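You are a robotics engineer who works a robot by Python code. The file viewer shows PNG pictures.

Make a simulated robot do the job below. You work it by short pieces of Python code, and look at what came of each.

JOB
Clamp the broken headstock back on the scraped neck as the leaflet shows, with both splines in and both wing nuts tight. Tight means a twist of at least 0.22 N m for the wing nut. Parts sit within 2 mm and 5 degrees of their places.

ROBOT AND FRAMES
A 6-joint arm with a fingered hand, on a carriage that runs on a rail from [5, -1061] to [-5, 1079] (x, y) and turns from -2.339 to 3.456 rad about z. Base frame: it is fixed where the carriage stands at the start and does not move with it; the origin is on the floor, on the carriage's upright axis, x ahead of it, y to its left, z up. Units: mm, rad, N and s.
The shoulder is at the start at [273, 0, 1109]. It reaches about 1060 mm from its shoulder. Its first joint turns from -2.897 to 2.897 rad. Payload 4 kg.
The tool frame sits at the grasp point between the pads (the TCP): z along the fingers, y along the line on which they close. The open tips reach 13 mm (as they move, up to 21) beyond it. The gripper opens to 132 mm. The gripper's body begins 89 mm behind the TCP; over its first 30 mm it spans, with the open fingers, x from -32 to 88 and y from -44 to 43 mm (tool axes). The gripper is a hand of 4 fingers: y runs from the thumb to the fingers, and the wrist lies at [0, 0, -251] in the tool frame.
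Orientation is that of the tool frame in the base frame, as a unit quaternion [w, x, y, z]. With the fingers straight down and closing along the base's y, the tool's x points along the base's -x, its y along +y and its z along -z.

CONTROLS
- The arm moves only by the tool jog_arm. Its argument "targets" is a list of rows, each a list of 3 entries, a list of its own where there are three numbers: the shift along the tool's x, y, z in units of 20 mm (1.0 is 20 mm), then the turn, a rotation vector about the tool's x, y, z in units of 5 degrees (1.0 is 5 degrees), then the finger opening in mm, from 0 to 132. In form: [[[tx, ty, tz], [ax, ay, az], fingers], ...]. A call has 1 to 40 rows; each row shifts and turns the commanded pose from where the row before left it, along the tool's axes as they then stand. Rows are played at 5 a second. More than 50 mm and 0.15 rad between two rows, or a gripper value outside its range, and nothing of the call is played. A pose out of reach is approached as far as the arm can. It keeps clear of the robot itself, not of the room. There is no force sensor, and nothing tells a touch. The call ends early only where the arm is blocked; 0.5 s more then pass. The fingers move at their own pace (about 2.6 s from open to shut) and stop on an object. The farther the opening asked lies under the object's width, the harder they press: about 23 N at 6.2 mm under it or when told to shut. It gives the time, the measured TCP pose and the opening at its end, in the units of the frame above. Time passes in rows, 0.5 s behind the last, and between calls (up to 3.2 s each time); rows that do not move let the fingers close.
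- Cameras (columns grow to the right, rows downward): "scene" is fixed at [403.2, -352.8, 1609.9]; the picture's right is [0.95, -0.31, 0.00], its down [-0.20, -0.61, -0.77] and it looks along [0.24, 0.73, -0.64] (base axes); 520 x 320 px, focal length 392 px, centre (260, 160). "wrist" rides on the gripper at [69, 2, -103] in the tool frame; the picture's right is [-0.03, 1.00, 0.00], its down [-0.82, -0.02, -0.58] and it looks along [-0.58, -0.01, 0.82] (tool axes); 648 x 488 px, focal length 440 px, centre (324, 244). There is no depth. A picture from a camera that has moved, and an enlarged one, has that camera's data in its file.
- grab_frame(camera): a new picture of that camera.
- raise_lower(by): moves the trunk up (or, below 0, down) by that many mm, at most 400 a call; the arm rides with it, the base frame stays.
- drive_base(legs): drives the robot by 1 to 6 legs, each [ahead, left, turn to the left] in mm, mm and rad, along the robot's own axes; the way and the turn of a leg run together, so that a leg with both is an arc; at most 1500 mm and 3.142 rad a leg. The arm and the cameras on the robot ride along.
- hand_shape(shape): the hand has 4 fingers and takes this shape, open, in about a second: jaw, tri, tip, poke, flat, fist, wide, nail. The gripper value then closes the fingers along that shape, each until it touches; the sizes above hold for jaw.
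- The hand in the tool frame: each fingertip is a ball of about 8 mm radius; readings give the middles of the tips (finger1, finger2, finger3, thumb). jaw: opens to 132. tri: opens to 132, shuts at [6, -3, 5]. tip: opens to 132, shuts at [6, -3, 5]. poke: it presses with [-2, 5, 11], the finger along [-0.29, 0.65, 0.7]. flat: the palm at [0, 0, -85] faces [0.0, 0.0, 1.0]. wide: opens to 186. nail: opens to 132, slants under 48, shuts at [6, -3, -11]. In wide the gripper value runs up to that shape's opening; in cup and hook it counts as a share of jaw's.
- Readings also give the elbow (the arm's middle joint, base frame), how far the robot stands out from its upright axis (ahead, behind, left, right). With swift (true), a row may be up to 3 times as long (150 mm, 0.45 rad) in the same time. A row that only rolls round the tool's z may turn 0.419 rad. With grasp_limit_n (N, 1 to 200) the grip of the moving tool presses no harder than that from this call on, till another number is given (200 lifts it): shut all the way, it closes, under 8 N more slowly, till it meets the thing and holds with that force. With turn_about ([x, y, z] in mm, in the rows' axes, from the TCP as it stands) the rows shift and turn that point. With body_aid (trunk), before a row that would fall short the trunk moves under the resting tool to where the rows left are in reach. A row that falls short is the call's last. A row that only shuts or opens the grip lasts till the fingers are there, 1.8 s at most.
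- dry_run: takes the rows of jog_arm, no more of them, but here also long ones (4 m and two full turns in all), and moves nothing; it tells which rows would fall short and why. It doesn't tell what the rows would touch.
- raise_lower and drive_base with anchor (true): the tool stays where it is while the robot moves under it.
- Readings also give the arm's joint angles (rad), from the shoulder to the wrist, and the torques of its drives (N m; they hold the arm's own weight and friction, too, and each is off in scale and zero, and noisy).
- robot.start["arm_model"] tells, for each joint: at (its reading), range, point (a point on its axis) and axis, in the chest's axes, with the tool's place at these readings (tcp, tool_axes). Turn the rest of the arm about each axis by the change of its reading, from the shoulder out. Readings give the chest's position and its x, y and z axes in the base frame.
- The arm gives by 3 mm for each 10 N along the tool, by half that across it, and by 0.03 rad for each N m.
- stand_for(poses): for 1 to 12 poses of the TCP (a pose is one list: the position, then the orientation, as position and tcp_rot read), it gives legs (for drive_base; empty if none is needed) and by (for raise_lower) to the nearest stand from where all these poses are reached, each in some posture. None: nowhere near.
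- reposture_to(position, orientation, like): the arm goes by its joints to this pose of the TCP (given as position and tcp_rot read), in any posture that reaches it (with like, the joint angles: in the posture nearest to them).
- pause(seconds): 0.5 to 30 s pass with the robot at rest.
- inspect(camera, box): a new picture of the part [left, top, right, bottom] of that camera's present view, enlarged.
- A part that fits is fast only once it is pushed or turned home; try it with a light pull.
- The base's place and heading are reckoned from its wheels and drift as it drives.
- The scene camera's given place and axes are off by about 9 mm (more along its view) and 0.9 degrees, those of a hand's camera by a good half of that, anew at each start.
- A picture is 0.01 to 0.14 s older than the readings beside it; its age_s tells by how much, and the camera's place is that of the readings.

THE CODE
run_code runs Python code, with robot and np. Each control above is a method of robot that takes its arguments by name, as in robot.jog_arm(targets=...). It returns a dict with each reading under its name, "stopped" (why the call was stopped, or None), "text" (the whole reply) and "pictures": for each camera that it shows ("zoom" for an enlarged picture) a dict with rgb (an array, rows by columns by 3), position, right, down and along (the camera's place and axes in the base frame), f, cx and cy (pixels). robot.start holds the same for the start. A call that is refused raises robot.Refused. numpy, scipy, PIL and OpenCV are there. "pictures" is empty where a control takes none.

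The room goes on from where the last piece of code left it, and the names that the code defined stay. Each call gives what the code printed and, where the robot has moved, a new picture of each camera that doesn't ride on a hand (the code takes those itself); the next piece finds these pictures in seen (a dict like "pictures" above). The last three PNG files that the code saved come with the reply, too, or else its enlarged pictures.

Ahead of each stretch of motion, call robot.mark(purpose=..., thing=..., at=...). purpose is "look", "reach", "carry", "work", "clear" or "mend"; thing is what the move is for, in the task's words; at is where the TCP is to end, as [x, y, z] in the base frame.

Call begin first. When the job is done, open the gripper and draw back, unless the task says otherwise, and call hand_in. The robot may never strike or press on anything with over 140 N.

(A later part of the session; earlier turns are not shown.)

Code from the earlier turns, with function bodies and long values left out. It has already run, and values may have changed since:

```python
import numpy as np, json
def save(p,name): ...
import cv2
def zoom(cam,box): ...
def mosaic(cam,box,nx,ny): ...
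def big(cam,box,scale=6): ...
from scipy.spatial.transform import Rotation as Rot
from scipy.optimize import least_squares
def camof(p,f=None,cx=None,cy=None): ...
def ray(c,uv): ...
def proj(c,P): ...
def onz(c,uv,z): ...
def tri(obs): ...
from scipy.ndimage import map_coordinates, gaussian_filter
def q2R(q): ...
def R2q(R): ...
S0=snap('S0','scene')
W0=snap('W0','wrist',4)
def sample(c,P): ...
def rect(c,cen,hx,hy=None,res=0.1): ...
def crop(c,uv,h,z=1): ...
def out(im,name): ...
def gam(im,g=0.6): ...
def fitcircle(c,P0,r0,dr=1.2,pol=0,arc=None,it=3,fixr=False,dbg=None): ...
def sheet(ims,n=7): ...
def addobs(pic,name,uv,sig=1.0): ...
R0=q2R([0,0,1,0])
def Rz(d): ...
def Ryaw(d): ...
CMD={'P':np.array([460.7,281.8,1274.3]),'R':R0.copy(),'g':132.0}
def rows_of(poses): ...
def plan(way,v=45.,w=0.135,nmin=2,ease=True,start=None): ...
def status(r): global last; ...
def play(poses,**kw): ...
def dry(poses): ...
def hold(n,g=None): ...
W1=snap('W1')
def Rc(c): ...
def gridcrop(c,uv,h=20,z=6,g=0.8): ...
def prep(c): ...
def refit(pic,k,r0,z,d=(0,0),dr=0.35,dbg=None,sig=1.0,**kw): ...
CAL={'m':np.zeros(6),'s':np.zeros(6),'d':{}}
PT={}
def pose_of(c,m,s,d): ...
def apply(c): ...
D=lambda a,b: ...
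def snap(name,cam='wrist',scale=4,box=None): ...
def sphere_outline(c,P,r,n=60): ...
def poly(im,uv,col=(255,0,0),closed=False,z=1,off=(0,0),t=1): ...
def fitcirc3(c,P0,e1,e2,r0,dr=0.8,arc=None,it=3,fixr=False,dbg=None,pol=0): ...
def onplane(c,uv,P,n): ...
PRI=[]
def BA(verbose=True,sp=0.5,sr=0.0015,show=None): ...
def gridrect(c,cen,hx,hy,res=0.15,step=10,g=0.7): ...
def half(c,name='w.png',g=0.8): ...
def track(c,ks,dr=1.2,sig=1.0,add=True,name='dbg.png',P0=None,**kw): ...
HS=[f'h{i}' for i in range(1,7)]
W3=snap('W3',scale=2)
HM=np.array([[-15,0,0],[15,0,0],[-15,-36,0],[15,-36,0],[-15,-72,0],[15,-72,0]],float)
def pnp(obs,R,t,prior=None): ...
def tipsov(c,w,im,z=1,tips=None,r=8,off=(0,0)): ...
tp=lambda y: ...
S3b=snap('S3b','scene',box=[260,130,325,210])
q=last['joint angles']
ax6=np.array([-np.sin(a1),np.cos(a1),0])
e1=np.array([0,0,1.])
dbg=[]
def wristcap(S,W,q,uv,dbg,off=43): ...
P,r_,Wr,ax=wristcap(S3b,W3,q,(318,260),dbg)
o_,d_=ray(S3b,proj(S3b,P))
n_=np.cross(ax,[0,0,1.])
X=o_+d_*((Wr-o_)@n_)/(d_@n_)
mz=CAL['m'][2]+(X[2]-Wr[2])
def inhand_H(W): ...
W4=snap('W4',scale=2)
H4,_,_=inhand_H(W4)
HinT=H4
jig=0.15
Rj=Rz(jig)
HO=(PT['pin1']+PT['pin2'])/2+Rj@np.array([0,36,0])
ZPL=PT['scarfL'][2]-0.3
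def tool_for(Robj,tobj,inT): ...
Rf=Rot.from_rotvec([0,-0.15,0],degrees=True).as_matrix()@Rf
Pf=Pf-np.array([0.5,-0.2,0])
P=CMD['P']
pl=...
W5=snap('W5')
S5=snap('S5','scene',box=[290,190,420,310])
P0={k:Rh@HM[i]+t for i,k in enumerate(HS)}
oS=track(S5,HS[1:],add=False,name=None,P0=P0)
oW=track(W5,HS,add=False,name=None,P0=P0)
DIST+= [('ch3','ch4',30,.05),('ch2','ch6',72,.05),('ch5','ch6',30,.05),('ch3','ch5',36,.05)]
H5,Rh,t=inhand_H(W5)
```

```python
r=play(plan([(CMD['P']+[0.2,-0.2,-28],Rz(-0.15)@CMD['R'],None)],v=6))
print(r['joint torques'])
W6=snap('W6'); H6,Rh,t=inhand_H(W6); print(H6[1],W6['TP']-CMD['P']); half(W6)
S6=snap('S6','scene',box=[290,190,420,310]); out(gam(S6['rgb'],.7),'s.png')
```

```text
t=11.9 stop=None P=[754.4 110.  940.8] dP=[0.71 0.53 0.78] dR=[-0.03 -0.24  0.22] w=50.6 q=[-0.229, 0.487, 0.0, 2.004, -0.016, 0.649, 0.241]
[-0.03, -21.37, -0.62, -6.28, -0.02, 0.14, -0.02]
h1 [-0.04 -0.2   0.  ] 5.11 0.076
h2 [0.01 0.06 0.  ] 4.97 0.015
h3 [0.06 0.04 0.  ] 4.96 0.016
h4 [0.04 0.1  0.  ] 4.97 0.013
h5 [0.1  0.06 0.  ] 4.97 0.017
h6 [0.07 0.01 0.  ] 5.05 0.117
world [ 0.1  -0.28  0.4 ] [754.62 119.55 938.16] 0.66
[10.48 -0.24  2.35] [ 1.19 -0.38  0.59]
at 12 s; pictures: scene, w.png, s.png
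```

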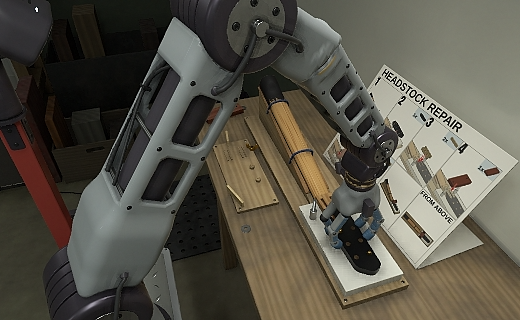

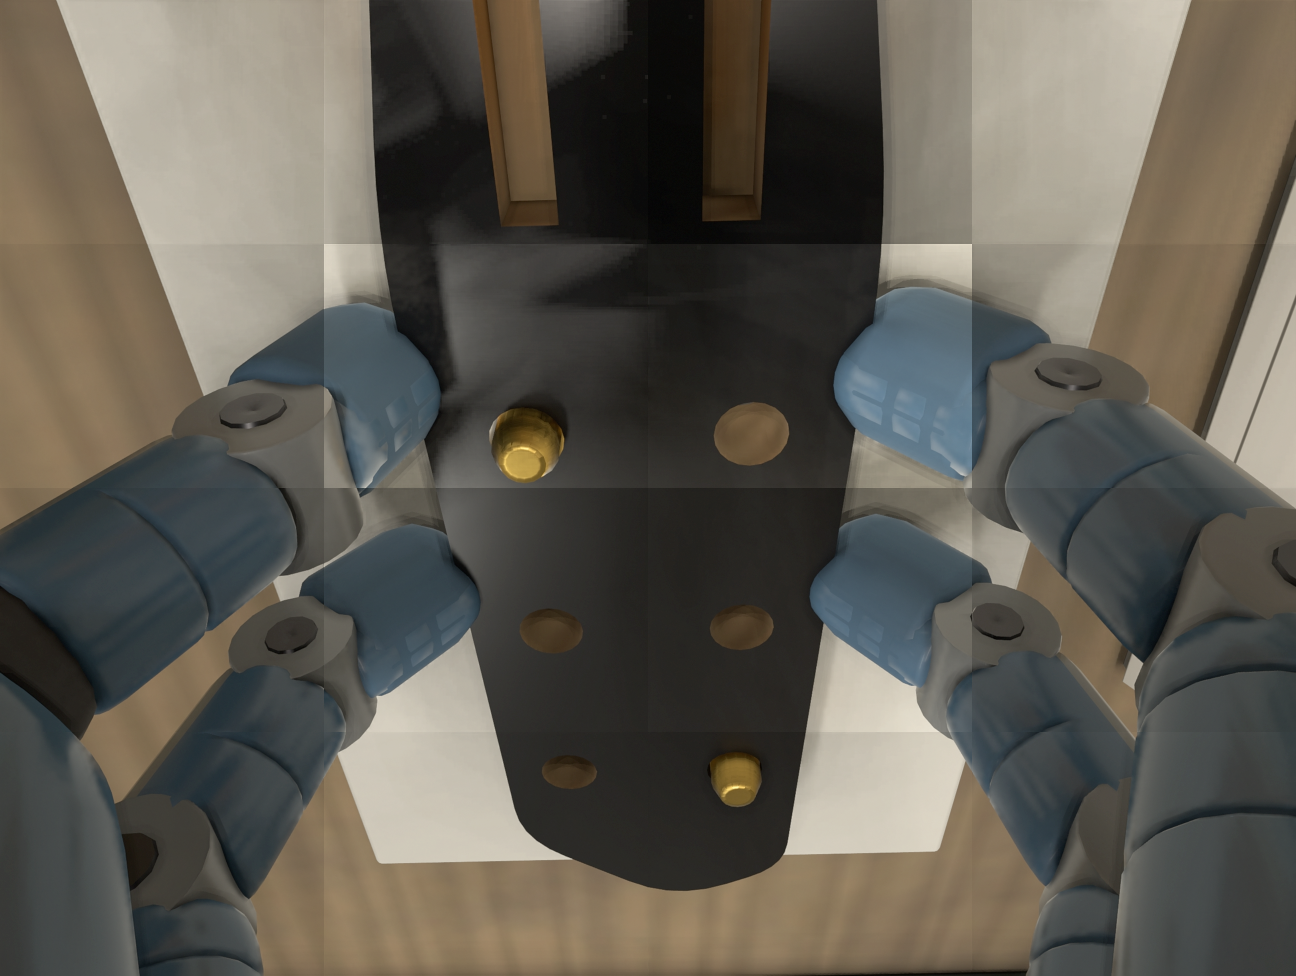

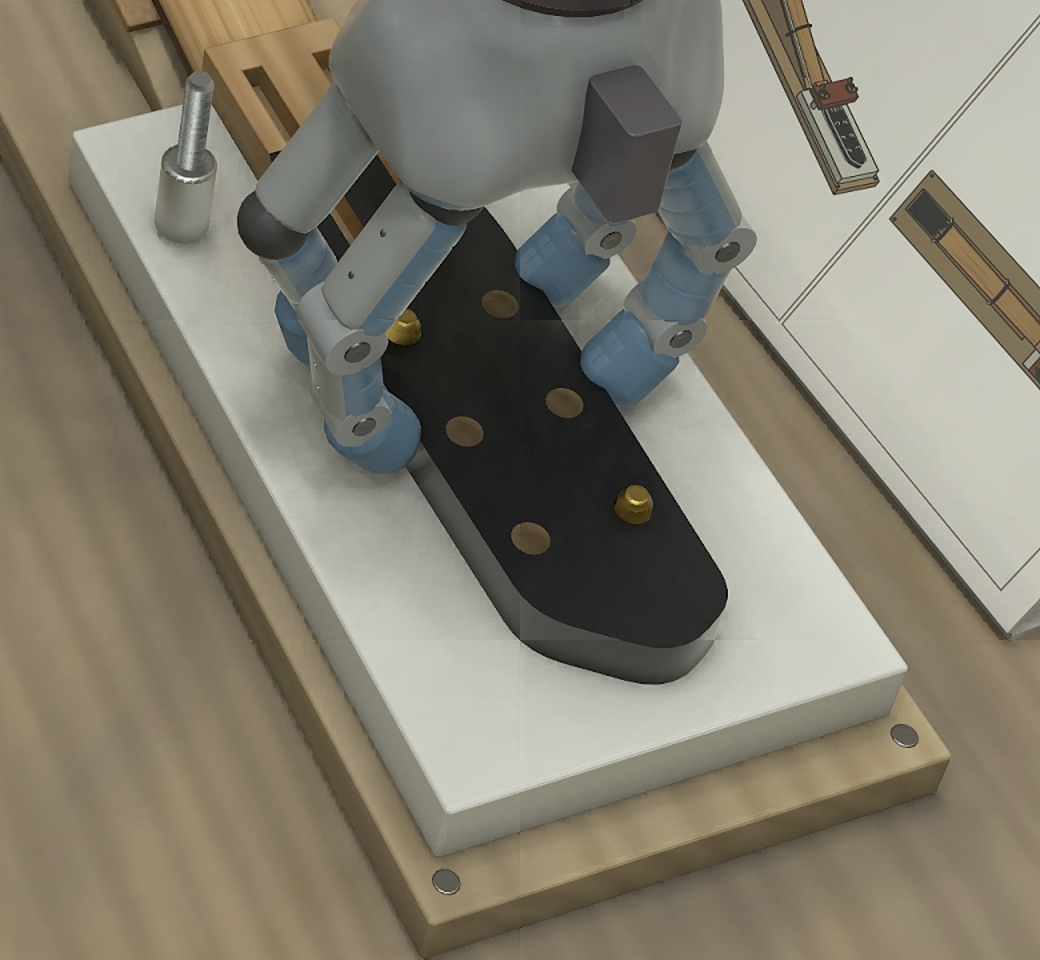

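```python
def gcrop(c,box,z=4,step=20,g=0.7):
    l,t,r_,b=box
    im=gam(cv2.resize(c['rgb'][t:b,l:r_],None,fx=z,fy=z,interpolation=cv2.INTER_CUBIC),g).copy(); ov=im.copy()
    for x in range(-(-l//step)*step,r_,step):
        u=int((x-l)*z); cv2.line(ov,(u,0),(u,im.shape[0]),(0,255,255),1)
        for I in (im,ov): cv2.putText(I,str(x),(u+2,12),0,.4,(0,255,255),1)
    for y in range(-(-t//step)*step,b,step):
        v=int((y-t)*z); cv2.line(ov,(0,v),(im.shape[1],v),(0,255,255),1)
        for I in (im,ov): cv2.putText(I,str(y),(2,v-2),0,.4,(0,255,255),1)
    return cv2.addWeighted(im,.8,ov,.2,0)
def hcat(ims):
    H=max(i.shape[0] for i in ims); return np.hstack([np.pad(i,((0,H-i.shape[0]),(0,0),(0,0))) for i in ims])
def vcat(ims):
    W=max(i.shape[1] for i in ims); return np.vstack([np.pad(i,((0,0),(0,W-i.shape[1]),(0,0))) for i in ims])
out(hcat([gcrop(S0,(400,980,580,1200),5),gcrop(S0,(380,550,460,710),6)]),'a.png')
out(vcat([gcrop(W0,(1330,390,1640,540),4),gcrop(W0,(2190,530,2480,630),4)]),'b.png')
```

```text
at 12 s; pictures: a.png, b.png
```

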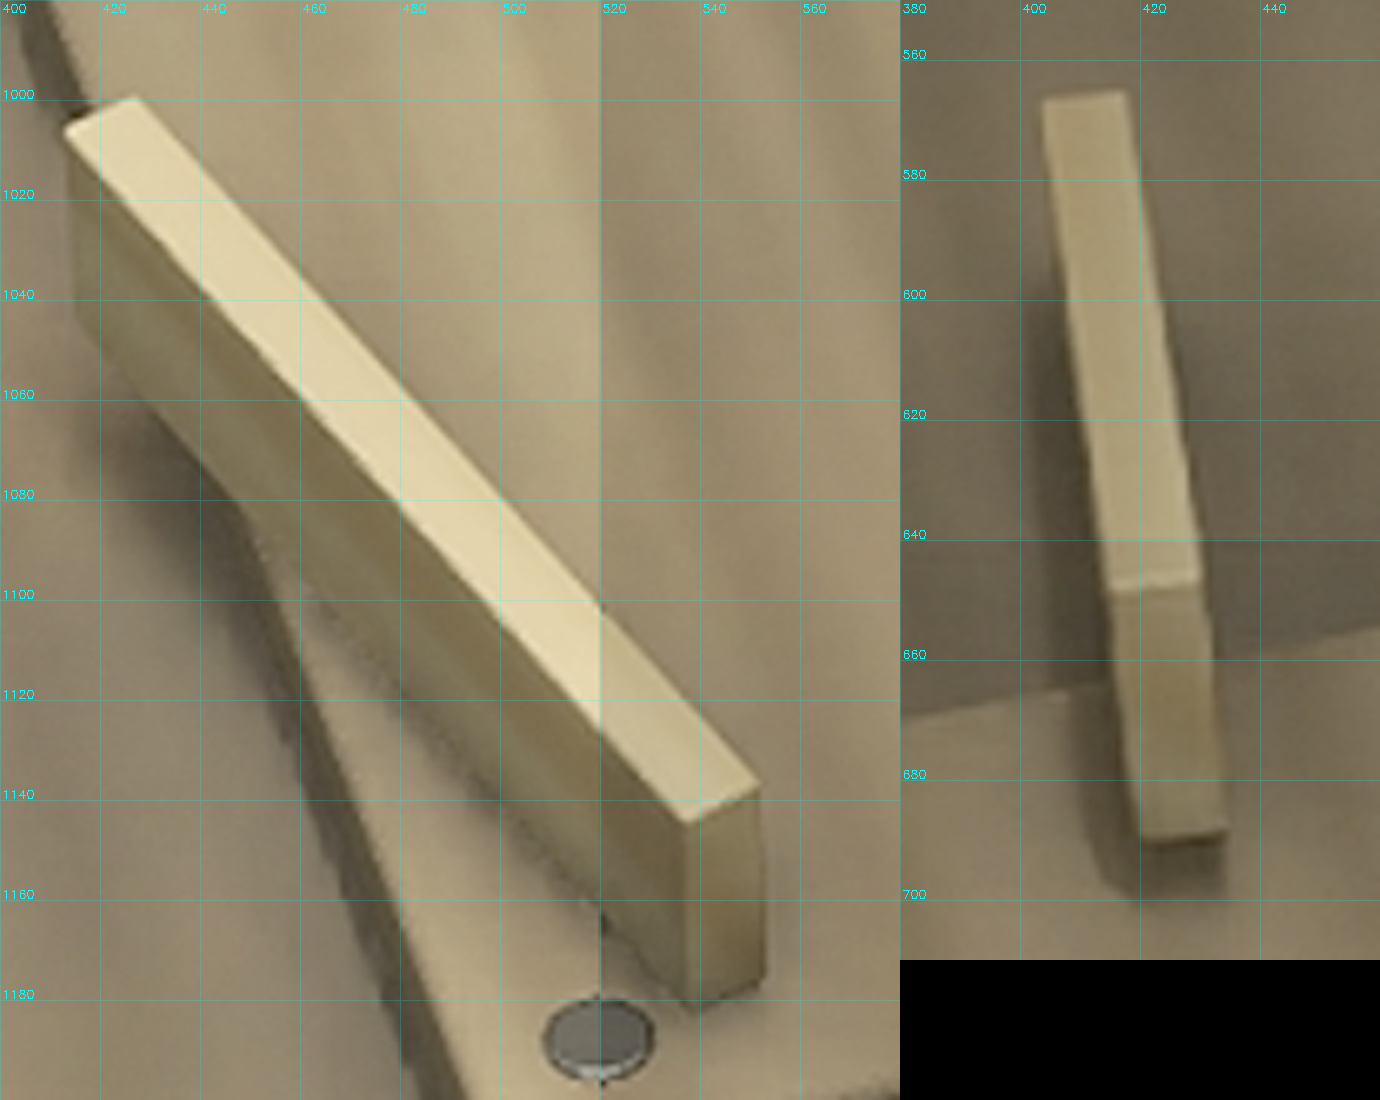

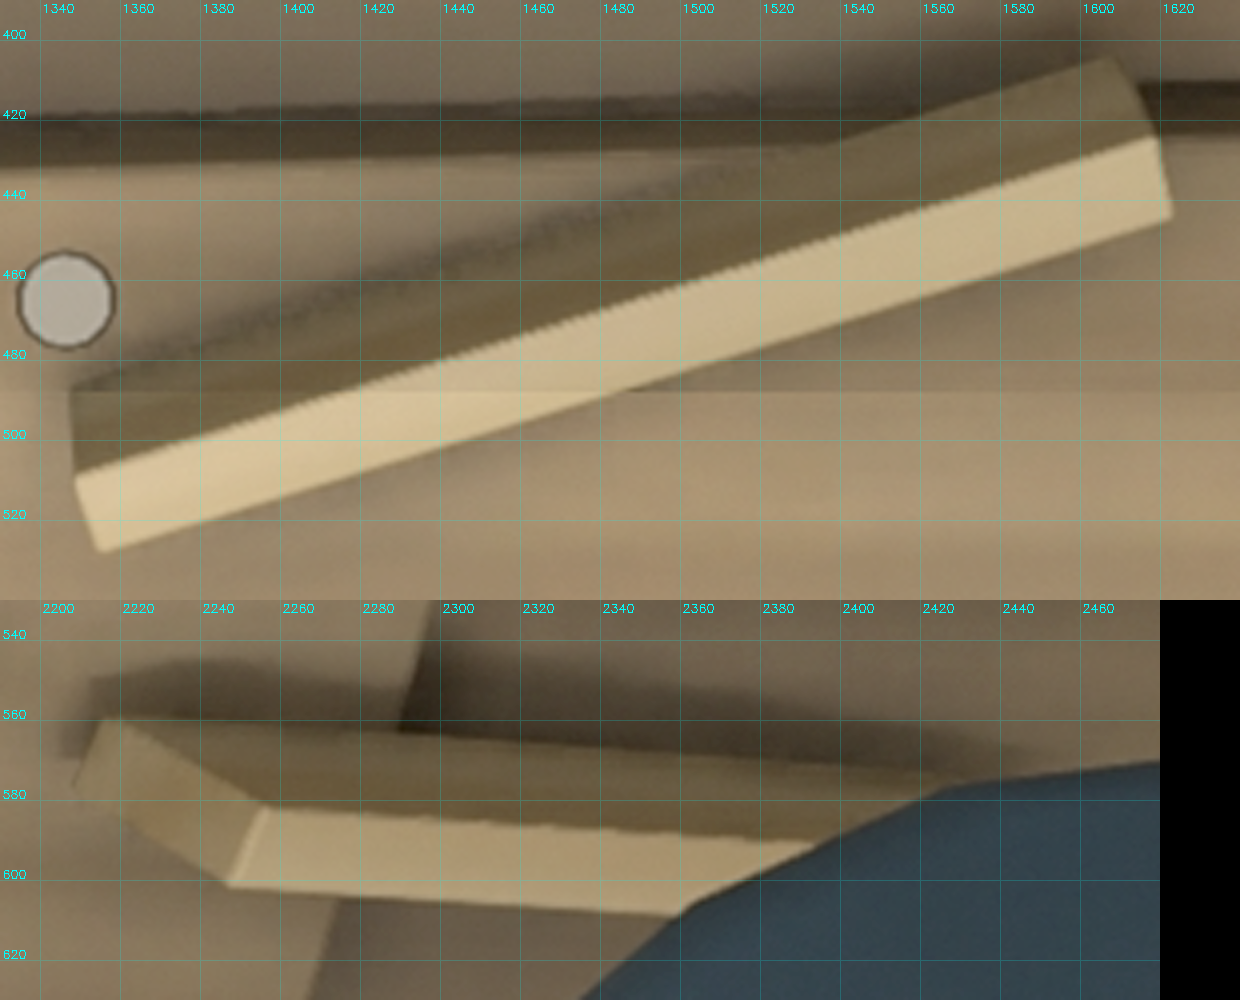

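```python
def T2(a,b): return tri([(S0,a),(W0,b)])
sp1={'nL':((537.3,1144.7),(1348.3,509.3)),'nR':((552.2,1137.3),(1354.8,528.3)),'fL':((412.3,1006),(1618.7,423.7)),'fR':((427,998.7),(1623.3,444)),'nLb':((538,1182),(1347,486.5)),'fLb':((415,1043),(1608,403.7))}
C1={}
for k,(a,b) in sp1.items(): C1[k],e=T2(a,b); print(k,C1[k],e)
print('len',np.linalg.norm(C1['nL']-C1['fL']),np.linalg.norm(C1['nR']-C1['fR']),'th',np.linalg.norm(C1['nL']-C1['nR']),np.linalg.norm(C1['fL']-C1['fR']),'h',np.linalg.norm(C1['nL']-C1['nLb']))
sp2={'nL':((414.7,648.2),(2255.5,581.7)),'nR':((430,646.5),(2246.7,601.7)),'nLb':((419.7,690),(2215.7,559.3)),'nRb':((434.7,688.3),(2207.5,578))}
C2={}
for k,(a,b) in sp2.items(): C2[k],e=T2(a,b); print(k,C2[k],e)
L=np.linalg.norm(C1['nL']-C1['fL'])
for k,k0,uv in (('fL','nL',(403.3,566.5)),('fR','nR',(418,565))):
    o_,d_=ray(S0,uv); b=(o_-C2[k0])@d_; cc=(o_-C2[k0])@(o_-C2[k0])-L*L; C2[k]=o_+d_*(-b+np.sqrt(b*b-cc)); print(k,C2[k])
o=track(W6,['pin1','pin2'],dr=0.4,add=True,fixr=True,sig=4)
Rh6,t6,e=pnp([(W6,HM[i],uv) for i,uv in zip((1,2,3,4),track(W6,HS[1:5],add=False,name=None,P0={k:Rh@HM[i]+t for i,k in enumerate(HS)}).values())],Rh,t)
print(Rot.from_matrix(Rh6).as_euler('xyz',degrees=True),t6)
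out(gridrect(W6,[754,160,t6[2]],25,15,.05,step=5),'a.png')
```

```text
nL [563.35 295.29 909.31] [0.12, 0.12]
nR [568.71 297.02 909.22] [0.04, 0.04]
fL [541.72 366.78 909.56] [0.16, 0.16]
fR [547.07 368.41 909.78] [0.14, 0.14]
nLb [563.11 295.37 892.55] [0.11, 0.11]
fLb [541.6  366.33 893.28] [0.16, 0.16]
len 74.69118575485473 74.59361583252695 th 5.631922458897131 5.599932004224616 h 16.758267452304597
nL [588.08 544.95 914.84] [0.12, 0.12]
nR [593.74 544.07 915.02] [0.01, 0.01]
nLb [588.16 541.06 898.31] [0.01, 0.01]
nRb [593.69 540.23 898.41] [0.0, 0.0]
fL [601.03 616.89 899.52]
fR [606.68 616.   899.6 ]
pin1 [ 0.41 -0.04  0.  ] 2.45 0.045
pin2 [0.59 0.22 0.  ] 2.45 0.034
h2 [0.01 0.04 0.  ] 4.98 0.016
h3 [0.02 0.07 0.  ] 4.96 0.016
h4 [-0.    0.03  0.  ] 4.98 0.011
h5 [-0.01  0.04  0.  ] 4.97 0.017
[ 0.03 -0.33  0.37] [754.65 119.54 938.06]
at 12 s; pictures: dbg.png, a.png
```

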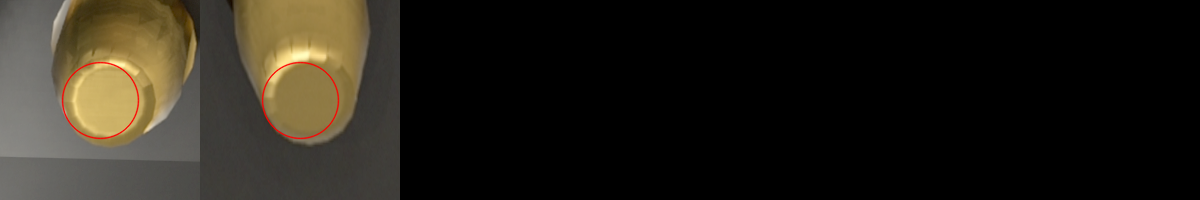

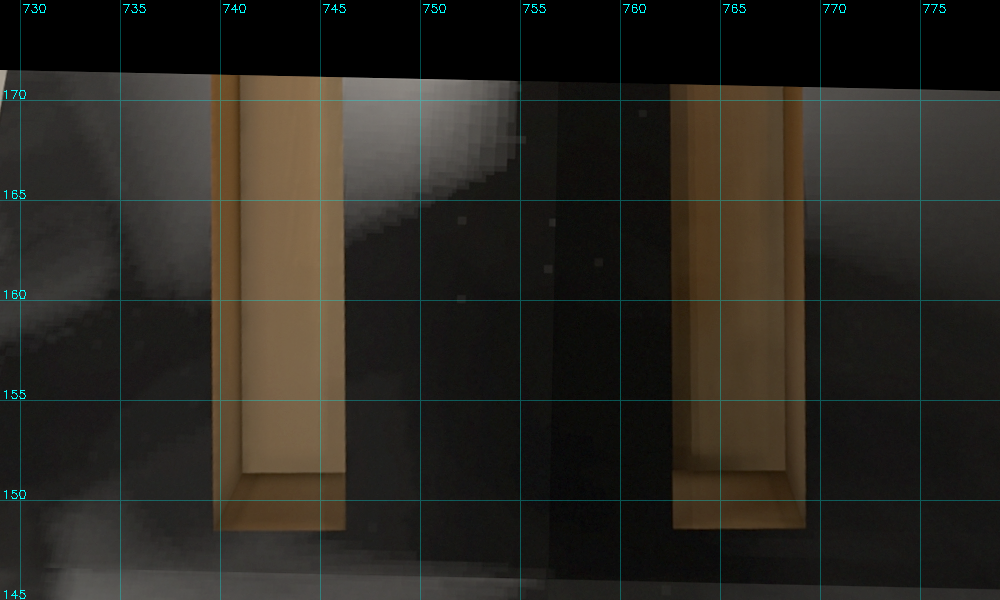

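```python
dbg=[]
for k in ('pin1','pin2'): print(refit('W6',k,2.15,PT[k][2],(0.4,-0.3),dr=0.3,dbg=dbg,sig=3))
out(sheet(dbg,2),'dbg.png')
robot.mark(purpose='clear',thing='headstock',at=(CMD['P']+[0,0,60]).tolist())
P=CMD['P'].copy()
play(hold(1,66))
top1=(C1['nL']+C1['nR']+C1['fL']+C1['fR'])/4; d1=(C1['fL']+C1['fR']-C1['nL']-C1['nR']); a1=np.degrees(np.arctan2(-d1[0],d1[1])); print(top1,a1)
G1=top1+[0,0,1.5]
robot.mark(purpose='reach',thing='spline',at=G1.tolist())
pl=plan([(P+[0,0,35],None,66),(P+[-25,15,75],Ryaw(-88),55),([640,235,1018],Ryaw(-80),30),(G1+[6,-6,75],Ryaw(a1-90),22),(G1+[0,0,38],None,22)],v=[20,30,42,42,22])
r=play(pl)
W7=snap('W7'); half(W7); print(W7['TP']-CMD['P'],W7['tips'])
S7=snap('S7','scene',box=[290,190,420,310]); out(gam(S7['rgb'],.7),'s.png')
```

```text
(array([739.77, 119.91, 944.38]), np.float64(2.3110965112310833))
(array([769.87,  48.04, 944.38]), np.float64(2.425376867482387))
t=13.3 stop=None P=[754.4 109.9 940.8] dP=[0.71 0.43 0.78] dR=[-0.03 -0.24  0.22] w=65.6 q=[-0.229, 0.485, 0.0, 2.004, -0.016, 0.649, 0.241]
[555.21 331.88 909.47] 16.848288151780068
t=16.5 stop=None P=[555.6 330.9 947.8] dP=[ 0.39 -0.98 -1.17] dR=[-0.04 -0.25  0.31] w=21.7 q=[-0.866, 0.372, 0.0, 2.178, -0.003, 0.588, 0.572]
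[ 0.33 -0.66  1.18] [[ 18.4  19.    4.7]
 [-17.4  19.4   6.1]
 [-17.7 -17.8   5.3]
 [ 18.1 -19.4   4.9]]
at 17 s; pictures: scene, dbg.png, w.png, s.png
```

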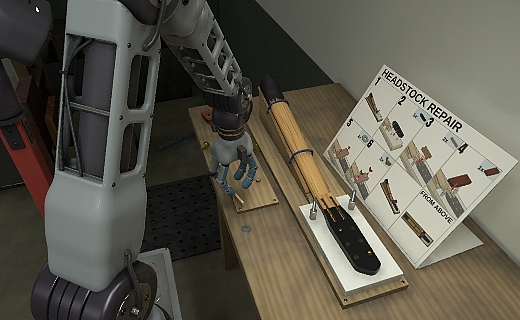

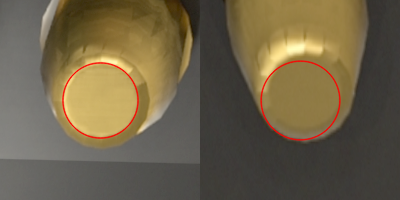

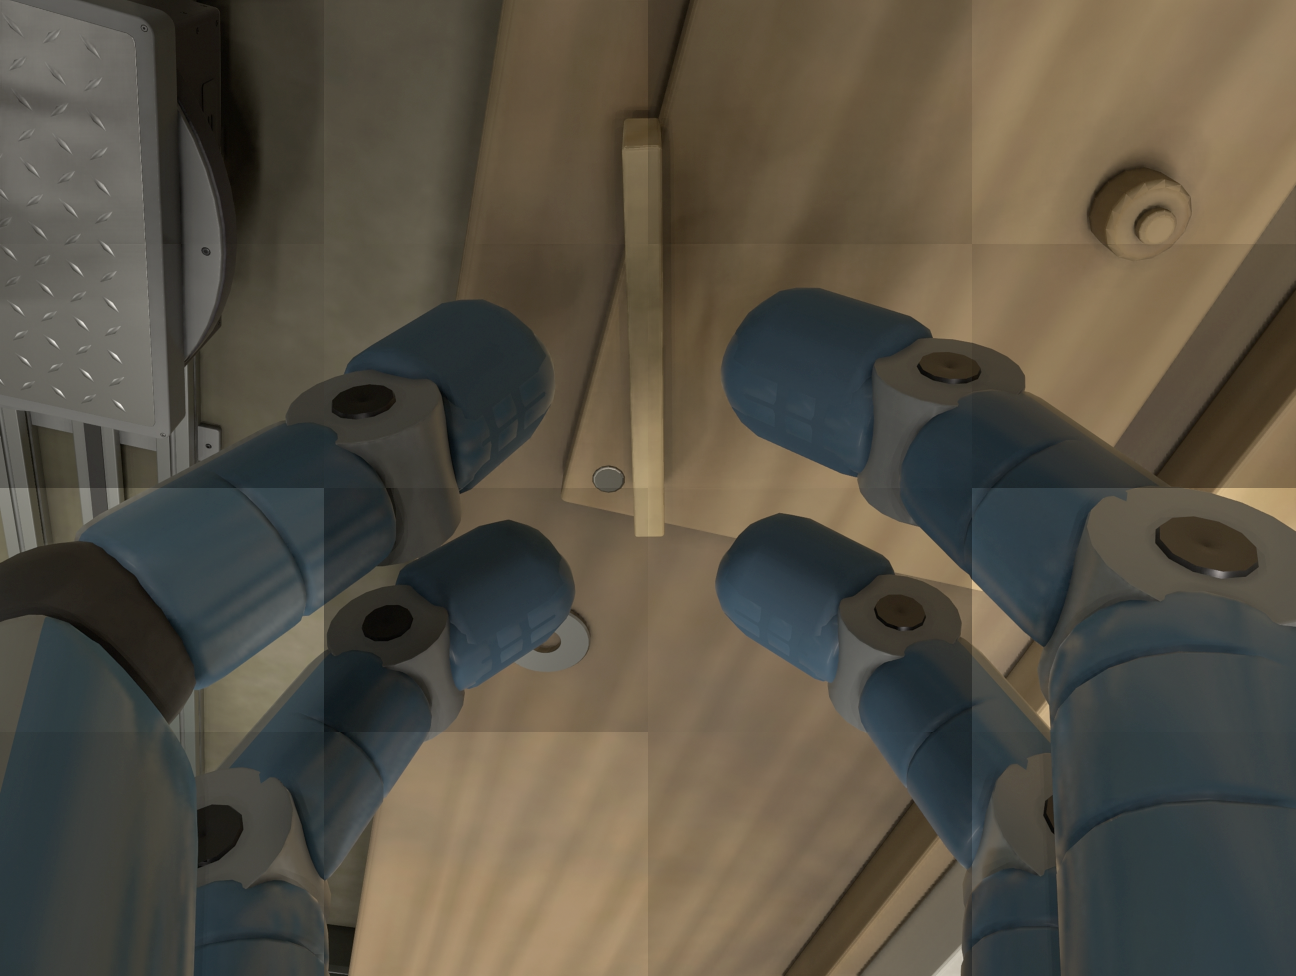

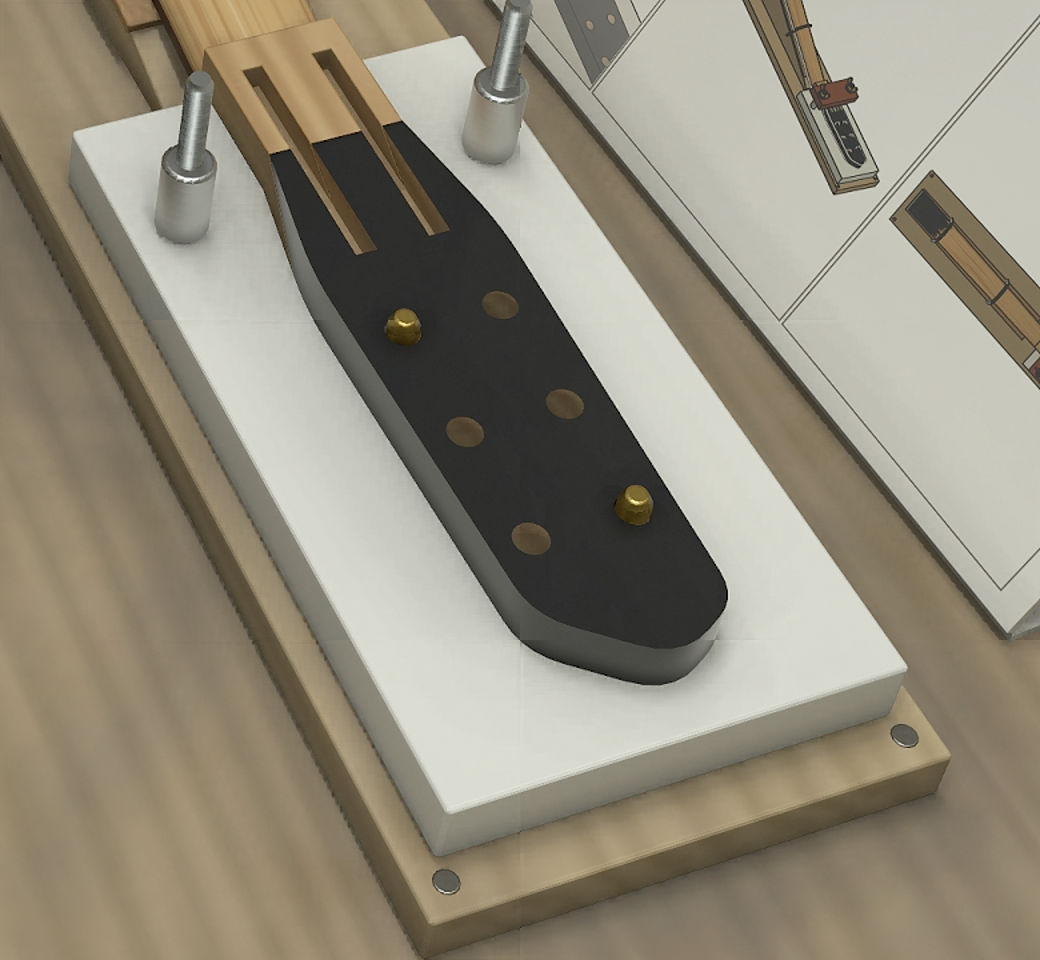

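```python
track(W7,['scr1'],name=None,sig=1.5)
def bluemask(c):
    if 'blue' not in c:
        a=c['rgb'].astype(int); m=((a[...,2]>a[...,0]+8)).astype(np.uint8)
        m=cv2.morphologyEx(m,cv2.MORPH_OPEN,np.ones((5,5),np.uint8)); k=int(c['f']/1760*8)*2+1 if c['cam']=='wrist' else 7
        c['blue']=cv2.dilate(m,np.ones((k,k),np.uint8))
    return c['blue']
def edgepts(c,A,B,rng,n=None,pol=0,sm=1.0,trim=0.08):
    """edge points in the picture along the 3-D segment A-B; returns s (0..1), uv, strength"""
    a,b=proj(c,A),proj(c,B); Lp=np.linalg.norm(b-a); d=(b-a)/Lp; nn=np.array([-d[1],d[0]])
    n=n or int(np.clip(Lp/8,4,40)); s=np.linspace(trim,1-trim,n); U=proj(c,A+np.outer(s,B-A))
    o=np.arange(-rng,rng+.01,.25); al=np.linspace(-1,1,5)*min(3,Lp*trim*0.6)
    Q=U[:,None,None,:]+al[None,:,None,None]*d+o[None,None,:,None]*nn-0.5
    H,W=c['rgb'].shape[:2]
    im=cv2.remap(c['rgb'],Q[...,0].reshape(-1,len(o)).astype(np.float32),Q[...,1].reshape(-1,len(o)).astype(np.float32),cv2.INTER_LINEAR).astype(float).reshape(n,5,len(o),3).mean(1)
    g=np.gradient(gaussian_filter(im,(0,4*sm,0),mode='nearest'),axis=1)*4
    g=np.linalg.norm(g,axis=2) if pol==0 else pol*g.sum(2)
    i=g.argmax(1); E=U+o[i][:,None]*nn; st=g.max(1)
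    ok=(E[:,0]>3)&(E[:,0]<W-3)&(E[:,1]>3)&(E[:,1]<H-3)&(i>1)&(i<len(o)-2)
    Ei=np.clip(E.astype(int),0,[W-1,H-1]); ok&=bluemask(c)[Ei[:,1],Ei[:,0]]==0
    tw,th=(648,488) if c['cam']=='wrist' else (520,320)
    if abs(nn[0])>.8: ok&=np.abs((E[:,0]+tw/2)%tw-tw/2)>1.5
    if abs(nn[1])>.8: ok&=np.abs((E[:,1]+th/2)%th-th/2)>1.5
    return s[ok],E[ok],st[ok]
def edgefit(segs,R,t,prior,rngs=(8,4,2.5),minst=1.2,ret=False):
    """segs: list of (cam,A,B[,pol]) in object axes; prior: 6 sigmas (object axes: mm, deg)"""
    R_,t_=R.copy(),np.array(t,float); pr=np.r_[prior[:3],np.radians(prior[3:])]; x=np.zeros(6)
    def pose(x): return R_@Rot.from_rotvec(x[3:]).as_matrix(),t_+R_@x[:3]
    for rng in rngs:
        R,t=pose(x); M=[]
        for sg in segs:
            c,A,B=sg[0],np.array(sg[1],float),np.array(sg[2],float)
            k=1 if c['cam']=='wrist' else 0.5
            s,E,st=edgepts(c,R@A+t,R@B+t,max(rng*k,2),pol=sg[3] if len(sg)>3 else 0)
            E=E[st>minst]
            M.append((c,A,B,E))
        def f(x,det=False):
            R,t=pose(x); o=[]
            for c,A,B,E in M:
                a,b=proj(c,R@A+t),proj(c,R@B+t); d=(b-a)/np.linalg.norm(b-a); o.append((E-a)@np.array([-d[1],d[0]]))
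            if det: return o
            e=np.concatenate(o)/1.0
            return np.r_[np.sign(e)*np.sqrt(np.log1p(e*e)),x/pr]
        x=least_squares(f,x,x_scale=pr).x
    R,t=pose(x)
    print('edges',[(len(e),round(float(np.median(e)),1)) if len(e) else (0,) for e in f(x,True)],'shift',x[:3],np.degrees(x[3:]))
    return R,t
def showsegs(c,segs,R,t,pad=40,W=700,g=0.7):
    S=[proj(c,np.array([R@np.array(s[1],float)+t,R@np.array(s[2],float)+t])) for s in segs if s[0] is c]
    U=np.vstack(S); Hh,Ww=c['rgb'].shape[:2]; l,tp_=np.maximum(U.min(0)-pad,0).astype(int); r_,b=np.minimum(U.max(0)+pad,[Ww,Hh]).astype(int)
    z=min(W/(r_-l),1000/(b-tp_),6); im=gam(cv2.resize(c['rgb'][tp_:b,l:r_],None,fx=z,fy=z,interpolation=cv2.INTER_CUBIC),g).copy(); ov=im.copy()
    for s in S: poly(ov,s,z=z,off=(l,tp_))
    return cv2.addWeighted(im,.4,ov,.6,0)
SL,ST,SH=37.4,2.8,17.0   # spline frame: origin in the middle of the top face, y along it
def spsegs(c,end=True):
    s=[(c,(-ST,-SL,0),(-ST,SL,0)),(c,(ST,-SL,0),(ST,SL,0)),(c,(-ST,-SL,0),(ST,-SL,0)),(c,(-ST,SL,0),(ST,SL,0))]
    if end and c['cam']=='wrist': s+=[(c,(-ST,SL,-SH),(ST,SL,-SH))]
    if end and c['cam']=='scene': s+=[(c,(-ST,-SL,-SH),(-ST,SL,-SH)),(c,(-ST,-SL,-SH),(ST,-SL,-SH)),(c,(ST,-SL,0),(ST,-SL,-SH)),(c,(-ST,SL,0),(-ST,SL,-SH))]
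    return s
BA(verbose=False)
sg=spsegs(W7)+spsegs(S0)+spsegs(W0,False)
Rs1,ts1=edgefit(sg,Rz(a1),top1,[1,1,1,1,1,1]); print(Rot.from_matrix(Rs1).as_euler('xyz',degrees=True),ts1, W7['tR'].T@(ts1-W7['tP']),Rot.from_matrix(W7['tR']@R0.T).as_euler('xyz',degrees=True))
out(hcat([showsegs(c,sg,Rs1,ts1) for c in (W7,S0)]),'a.png')
```

```text
scr1 [ 0.93 -0.48  0.  ] 3.34 0.039
cost 20.8 mount [4.08 0.37 6.17] [-0.11 -0.3  -0.19] sd [0.31 0.36 0.68] [0.09 0.07 0.11] scene [-5.32 -4.69  4.34] [-0.34  0.07  0.32] h [  8.13  66.03 -16.81]
W7 rms 0.19 worst scr1 0.2 (array([-0.45,  0.2 , -0.21]), array([ 0.01,  0.01, -0.01]))
edges [(39, -0.3), (40, 0.4), (7, 0.3), (9, -0.5), (4, -1.6), (23, 0.3), (23, 0.5), (4, 0.3), (4, 0.1), (23, -0.1), (4, 1.3), (4, -0.4), (4, -0.8), (34, -0.5), (33, 0.0), (4, 0.3), (4, 0.8)] shift [ 0.32 -0.01  0.05] [-0.04 -0.15 -0.04]
[-0.04 -0.15 16.81] [555.52 331.96 909.52] [ 0.41  0.47 40.43] [  0.15  -0.03 -72.87]
at 17 s; pictures: a.png
```

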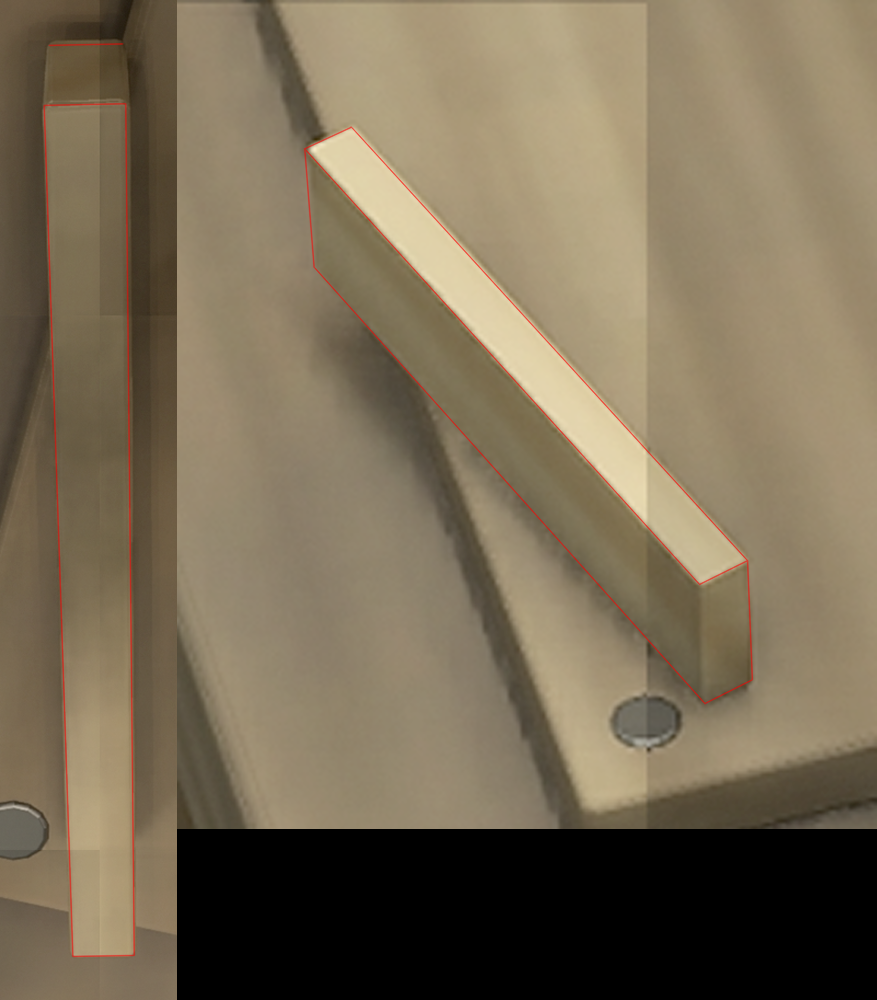

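```python
Pg=CMD['P']+W7['tR']@np.array([0.4,0.3,0])+[0,0,-39.7]
r=play(plan([(Pg,Rz(-0.3)@CMD['R'],16)],v=12))
r=play(hold(1,0),grasp_limit_n=10)
W8=snap('W8'); half(W8); print(W8['TP']-CMD['P'],W8['tips'])
S8=snap('S8','scene',box=[200,170,265,210])
sg=spsegs(W8)
R_,t_=edgefit(sg,Rs1,ts1,[1,1,1,1,1,1],rngs=(20,8,4,2.5)); print(Rot.from_matrix(R_).as_euler('xyz',degrees=True),t_, W8['tR'].T@(t_-W8['tP']))
out(hcat([showsegs(W8,sg,R_,t_),gam(cv2.resize(S8['rgb'],None,fx=2,fy=2,interpolation=cv2.INTER_CUBIC))]),'a.png')
```

```text
t=17.9 stop=None P=[555.6 332.3 909.1] dP=[ 0.22 -0.05 -0.17] dR=[ 0.02 -0.16  0.03] w=16.8 q=[-0.867, 0.456, 0.0, 2.194, -0.005, 0.489, 0.583]
t=19.0 stop=None P=[555.7 332.3 909.2] dP=[ 0.32 -0.05 -0.07] dR=[ 0.02 -0.16  0.03] w=4.3 q=[-0.867, 0.456, 0.0, 2.194, -0.003, 0.489, 0.581]
[ 0.05 -0.22  0.21] [[ 17.9   8.1   5.3]
 [-18.1   8.1   4.3]
 [-17.6  -8.5   5.6]
 [ 18.4 -10.2   4.1]]
edges [(35, -0.2), (27, 0.1), (8, -0.1), (12, 0.0), (10, 0.0)] shift [-1.34  0.49  1.18] [0.14 0.42 0.43]
[ 0.1   0.28 17.23] [554.1  332.04 910.69] [ 0.3  -1.29 -1.22]
at 19 s; pictures: scene, w.png, a.png
```

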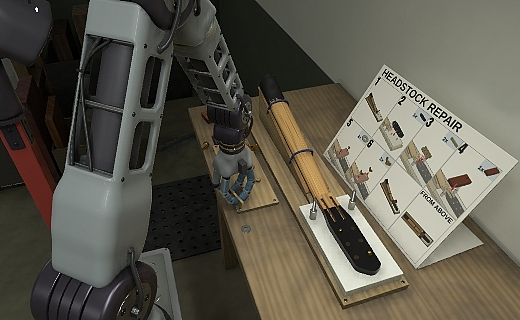

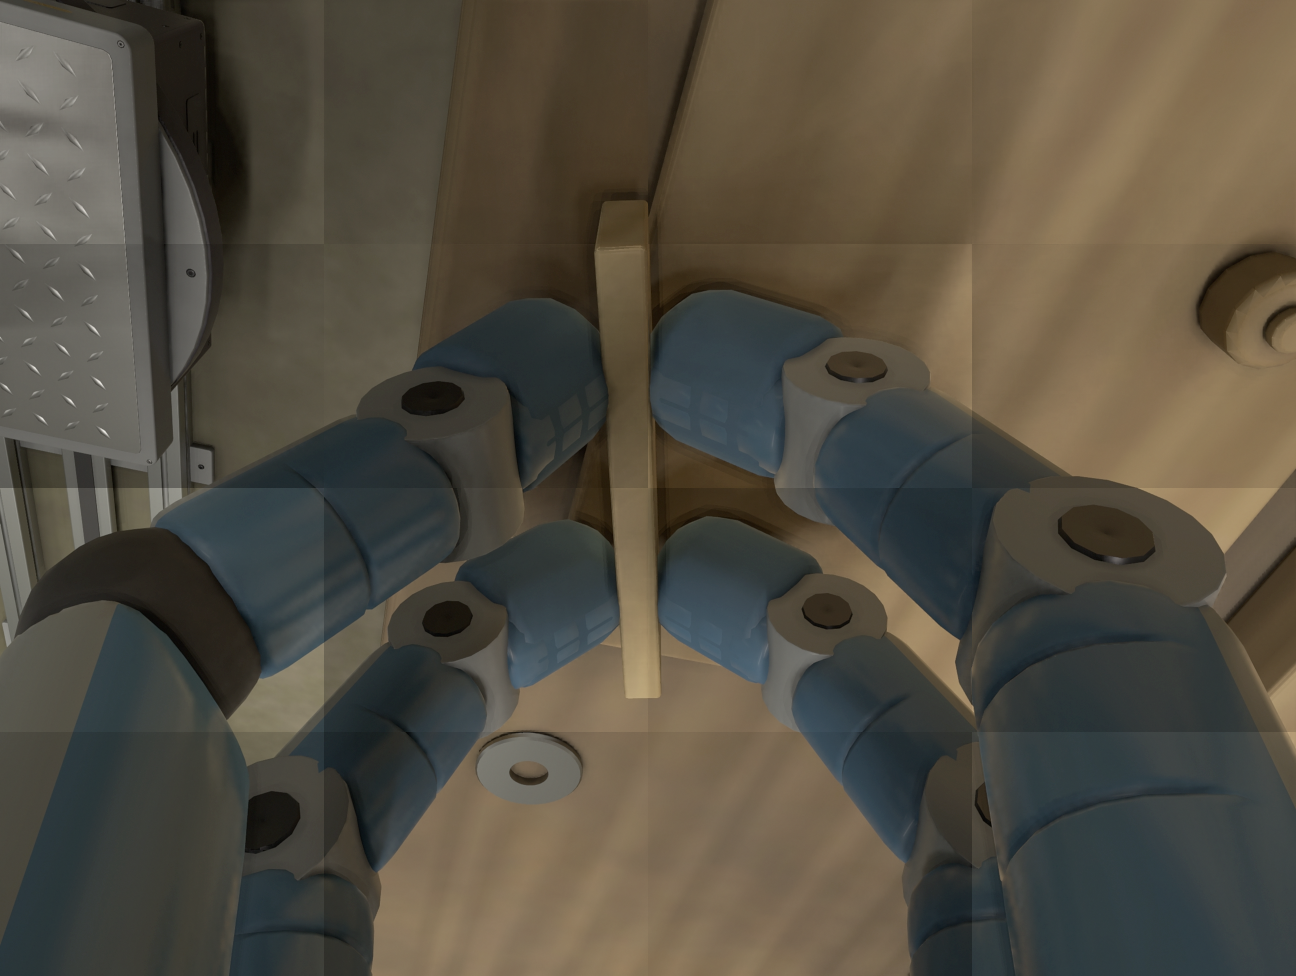

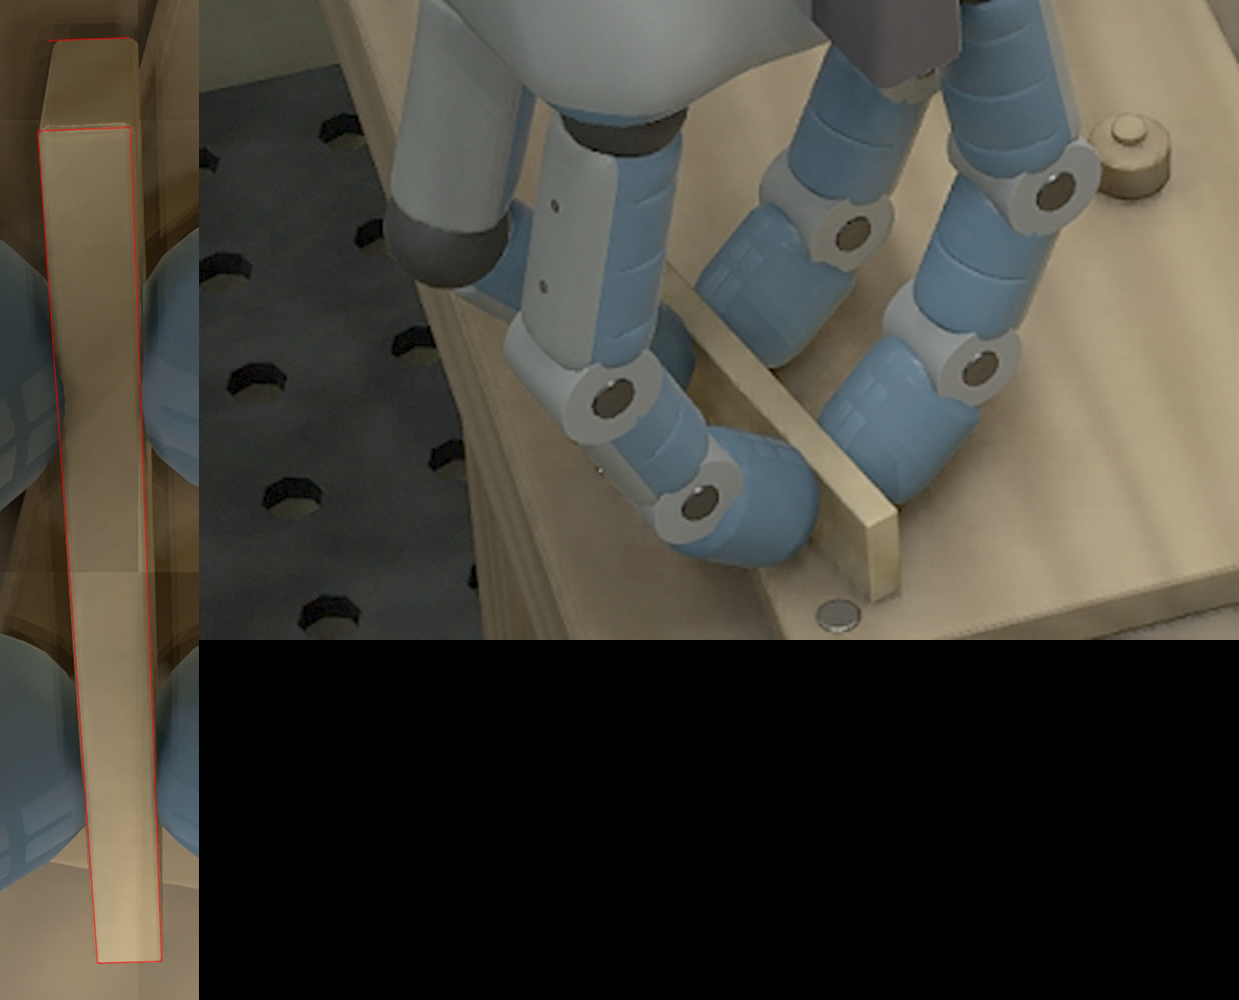

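```python
for nm,uv,e in (('f1 distal',(857,366),26.1),('f1 mid',(1107,533),27.5),('f2 distal',(827,610),-9.9),('thumb distal',(433,398),26.1),('f3',(447,618),-9.9)):
    print(nm,W8['tR'].T@(onplane(W8,np.array(uv)*2,W8['tP']+W8['tR'][:,0]*e,W8['tR'][:,0])-W8['tP']))
def spsegs(c,end=True):
    s=[(c,(-ST,-SL,0),(-ST,SL,0)),(c,(ST,-SL,0),(ST,SL,0)),(c,(-ST,-SL,0),(ST,-SL,0)),(c,(-ST,SL,0),(ST,SL,0))]
    if end and c['cam']=='wrist': s+=[(c,(-ST,SL,-SH),(ST,SL,-SH)),(c,(-ST,SL,0),(-ST,SL,-SH)),(c,(ST,SL,0),(ST,SL,-SH))]
    if end and c['cam']=='scene': s+=[(c,(-ST,-SL,-SH),(-ST,-27,-SH)),(c,(-ST,-SL,-SH),(ST,-SL,-SH)),(c,(ST,-SL,0),(ST,-SL,-SH)),(c,(-ST,-SL,0),(-ST,-SL,-SH))]
    return s
sg=spsegs(W8)
R_,t_=edgefit(sg,R_,t_,[1,1,1,3,4,3],rngs=(10,4,2.5)); SinT=(W8['tR'].T@R_,W8['tR'].T@(t_-W8['tP'])); print(Rot.from_matrix(R_).as_euler('xyz',degrees=True),SinT[1])
# slots: frame at the middle between both slots on the top face
SW=3.3
def slotsegs(c,which=(-1,1),part='both',Lh=38.0):
    s=[]
    for k in which:
        x=11.5*k
        if part in('both','neck'): s+=[(c,(x-SW,6,0),(x-SW,Lh,0)),(c,(x+SW,6,0),(x+SW,Lh,0)),(c,(x-SW,Lh,0),(x+SW,Lh,0))]
        if part in('both','head'): s+=[(c,(x-SW,-Lh,0),(x-SW,2,0)),(c,(x+SW,-Lh,0),(x+SW,2,0)),(c,(x-SW,-Lh,0),(x+SW,-Lh,0))]
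    return s
ZT=PT['slLa'][2]; print(ZT,PT['slLa'],PT['slLb'])
for part in ('neck','head'):
    Rsl,tsl=edgefit(slotsegs(S7,part=part),Rz(0.2),[753.7,187,ZT],[1,1,.01,.01,.01,.5],rngs=(6,4)); print(part,Rot.from_matrix(Rsl).as_euler('xyz',degrees=True),tsl)
sg2=slotsegs(S7); Rsl,tsl=edgefit(sg2,Rz(0.2),[753.7,187,ZT],[1,1,.01,.01,.01,.5],rngs=(6,4)); print(Rot.from_matrix(Rsl).as_euler('xyz',degrees=True),tsl)
out(hcat([showsegs(W8,sg,R_,t_),showsegs(S7,sg2,Rsl,tsl,W=1000)]),'a.png')
```

```text
f1 distal [26.1  24.88 -8.38]
f1 mid [ 27.5   38.77 -40.77]
f2 distal [-9.9  24.63 -9.99]
thumb distal [ 26.1  -22.04 -13.56]
f3 [ -9.9  -26.79 -10.16]
edges [(35, -0.2), (26, 0.1), (8, -0.0), (12, -0.2), (10, 0.0), (12, 0.3), (5, -1.8)] shift [0.   0.01 0.03] [ 0.04 -1.54 -0.03]
[ 0.13 -1.26 17.2 ] [ 0.3  -1.29 -1.25]
937.6545323288723 [739.28 224.79 937.65] [745.78 224.78 937.66]
edges [(11, -0.2), (11, 0.2), (4, -0.0), (11, -0.0), (11, 0.0), (4, 0.0)] shift [0.27 0.05 0.  ] [ 0.   -0.   -0.07]
neck [ 0.   -0.    0.13] [753.97 187.05 937.65]
edges [(14, -0.0), (14, 0.2), (4, 0.1), (14, -0.0), (14, -0.0), (4, -0.0)] shift [ 0.43 -0.05  0.  ] [0.   0.   0.04]
head [0.   0.   0.24] [754.13 186.95 937.65]
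edges [(11, -0.3), (11, -0.0), (4, -0.1), (14, -0.0), (14, 0.2), (4, 0.1), (11, -0.3), (11, -0.0), (4, -0.0), (14, -0.0), (14, -0.0), (4, -0.0)] shift [ 0.38 -0.    0.  ] [ 0.   -0.    0.13]
[ 0.   -0.    0.33] [754.08 187.   937.65]
at 19 s; pictures: a.png
```

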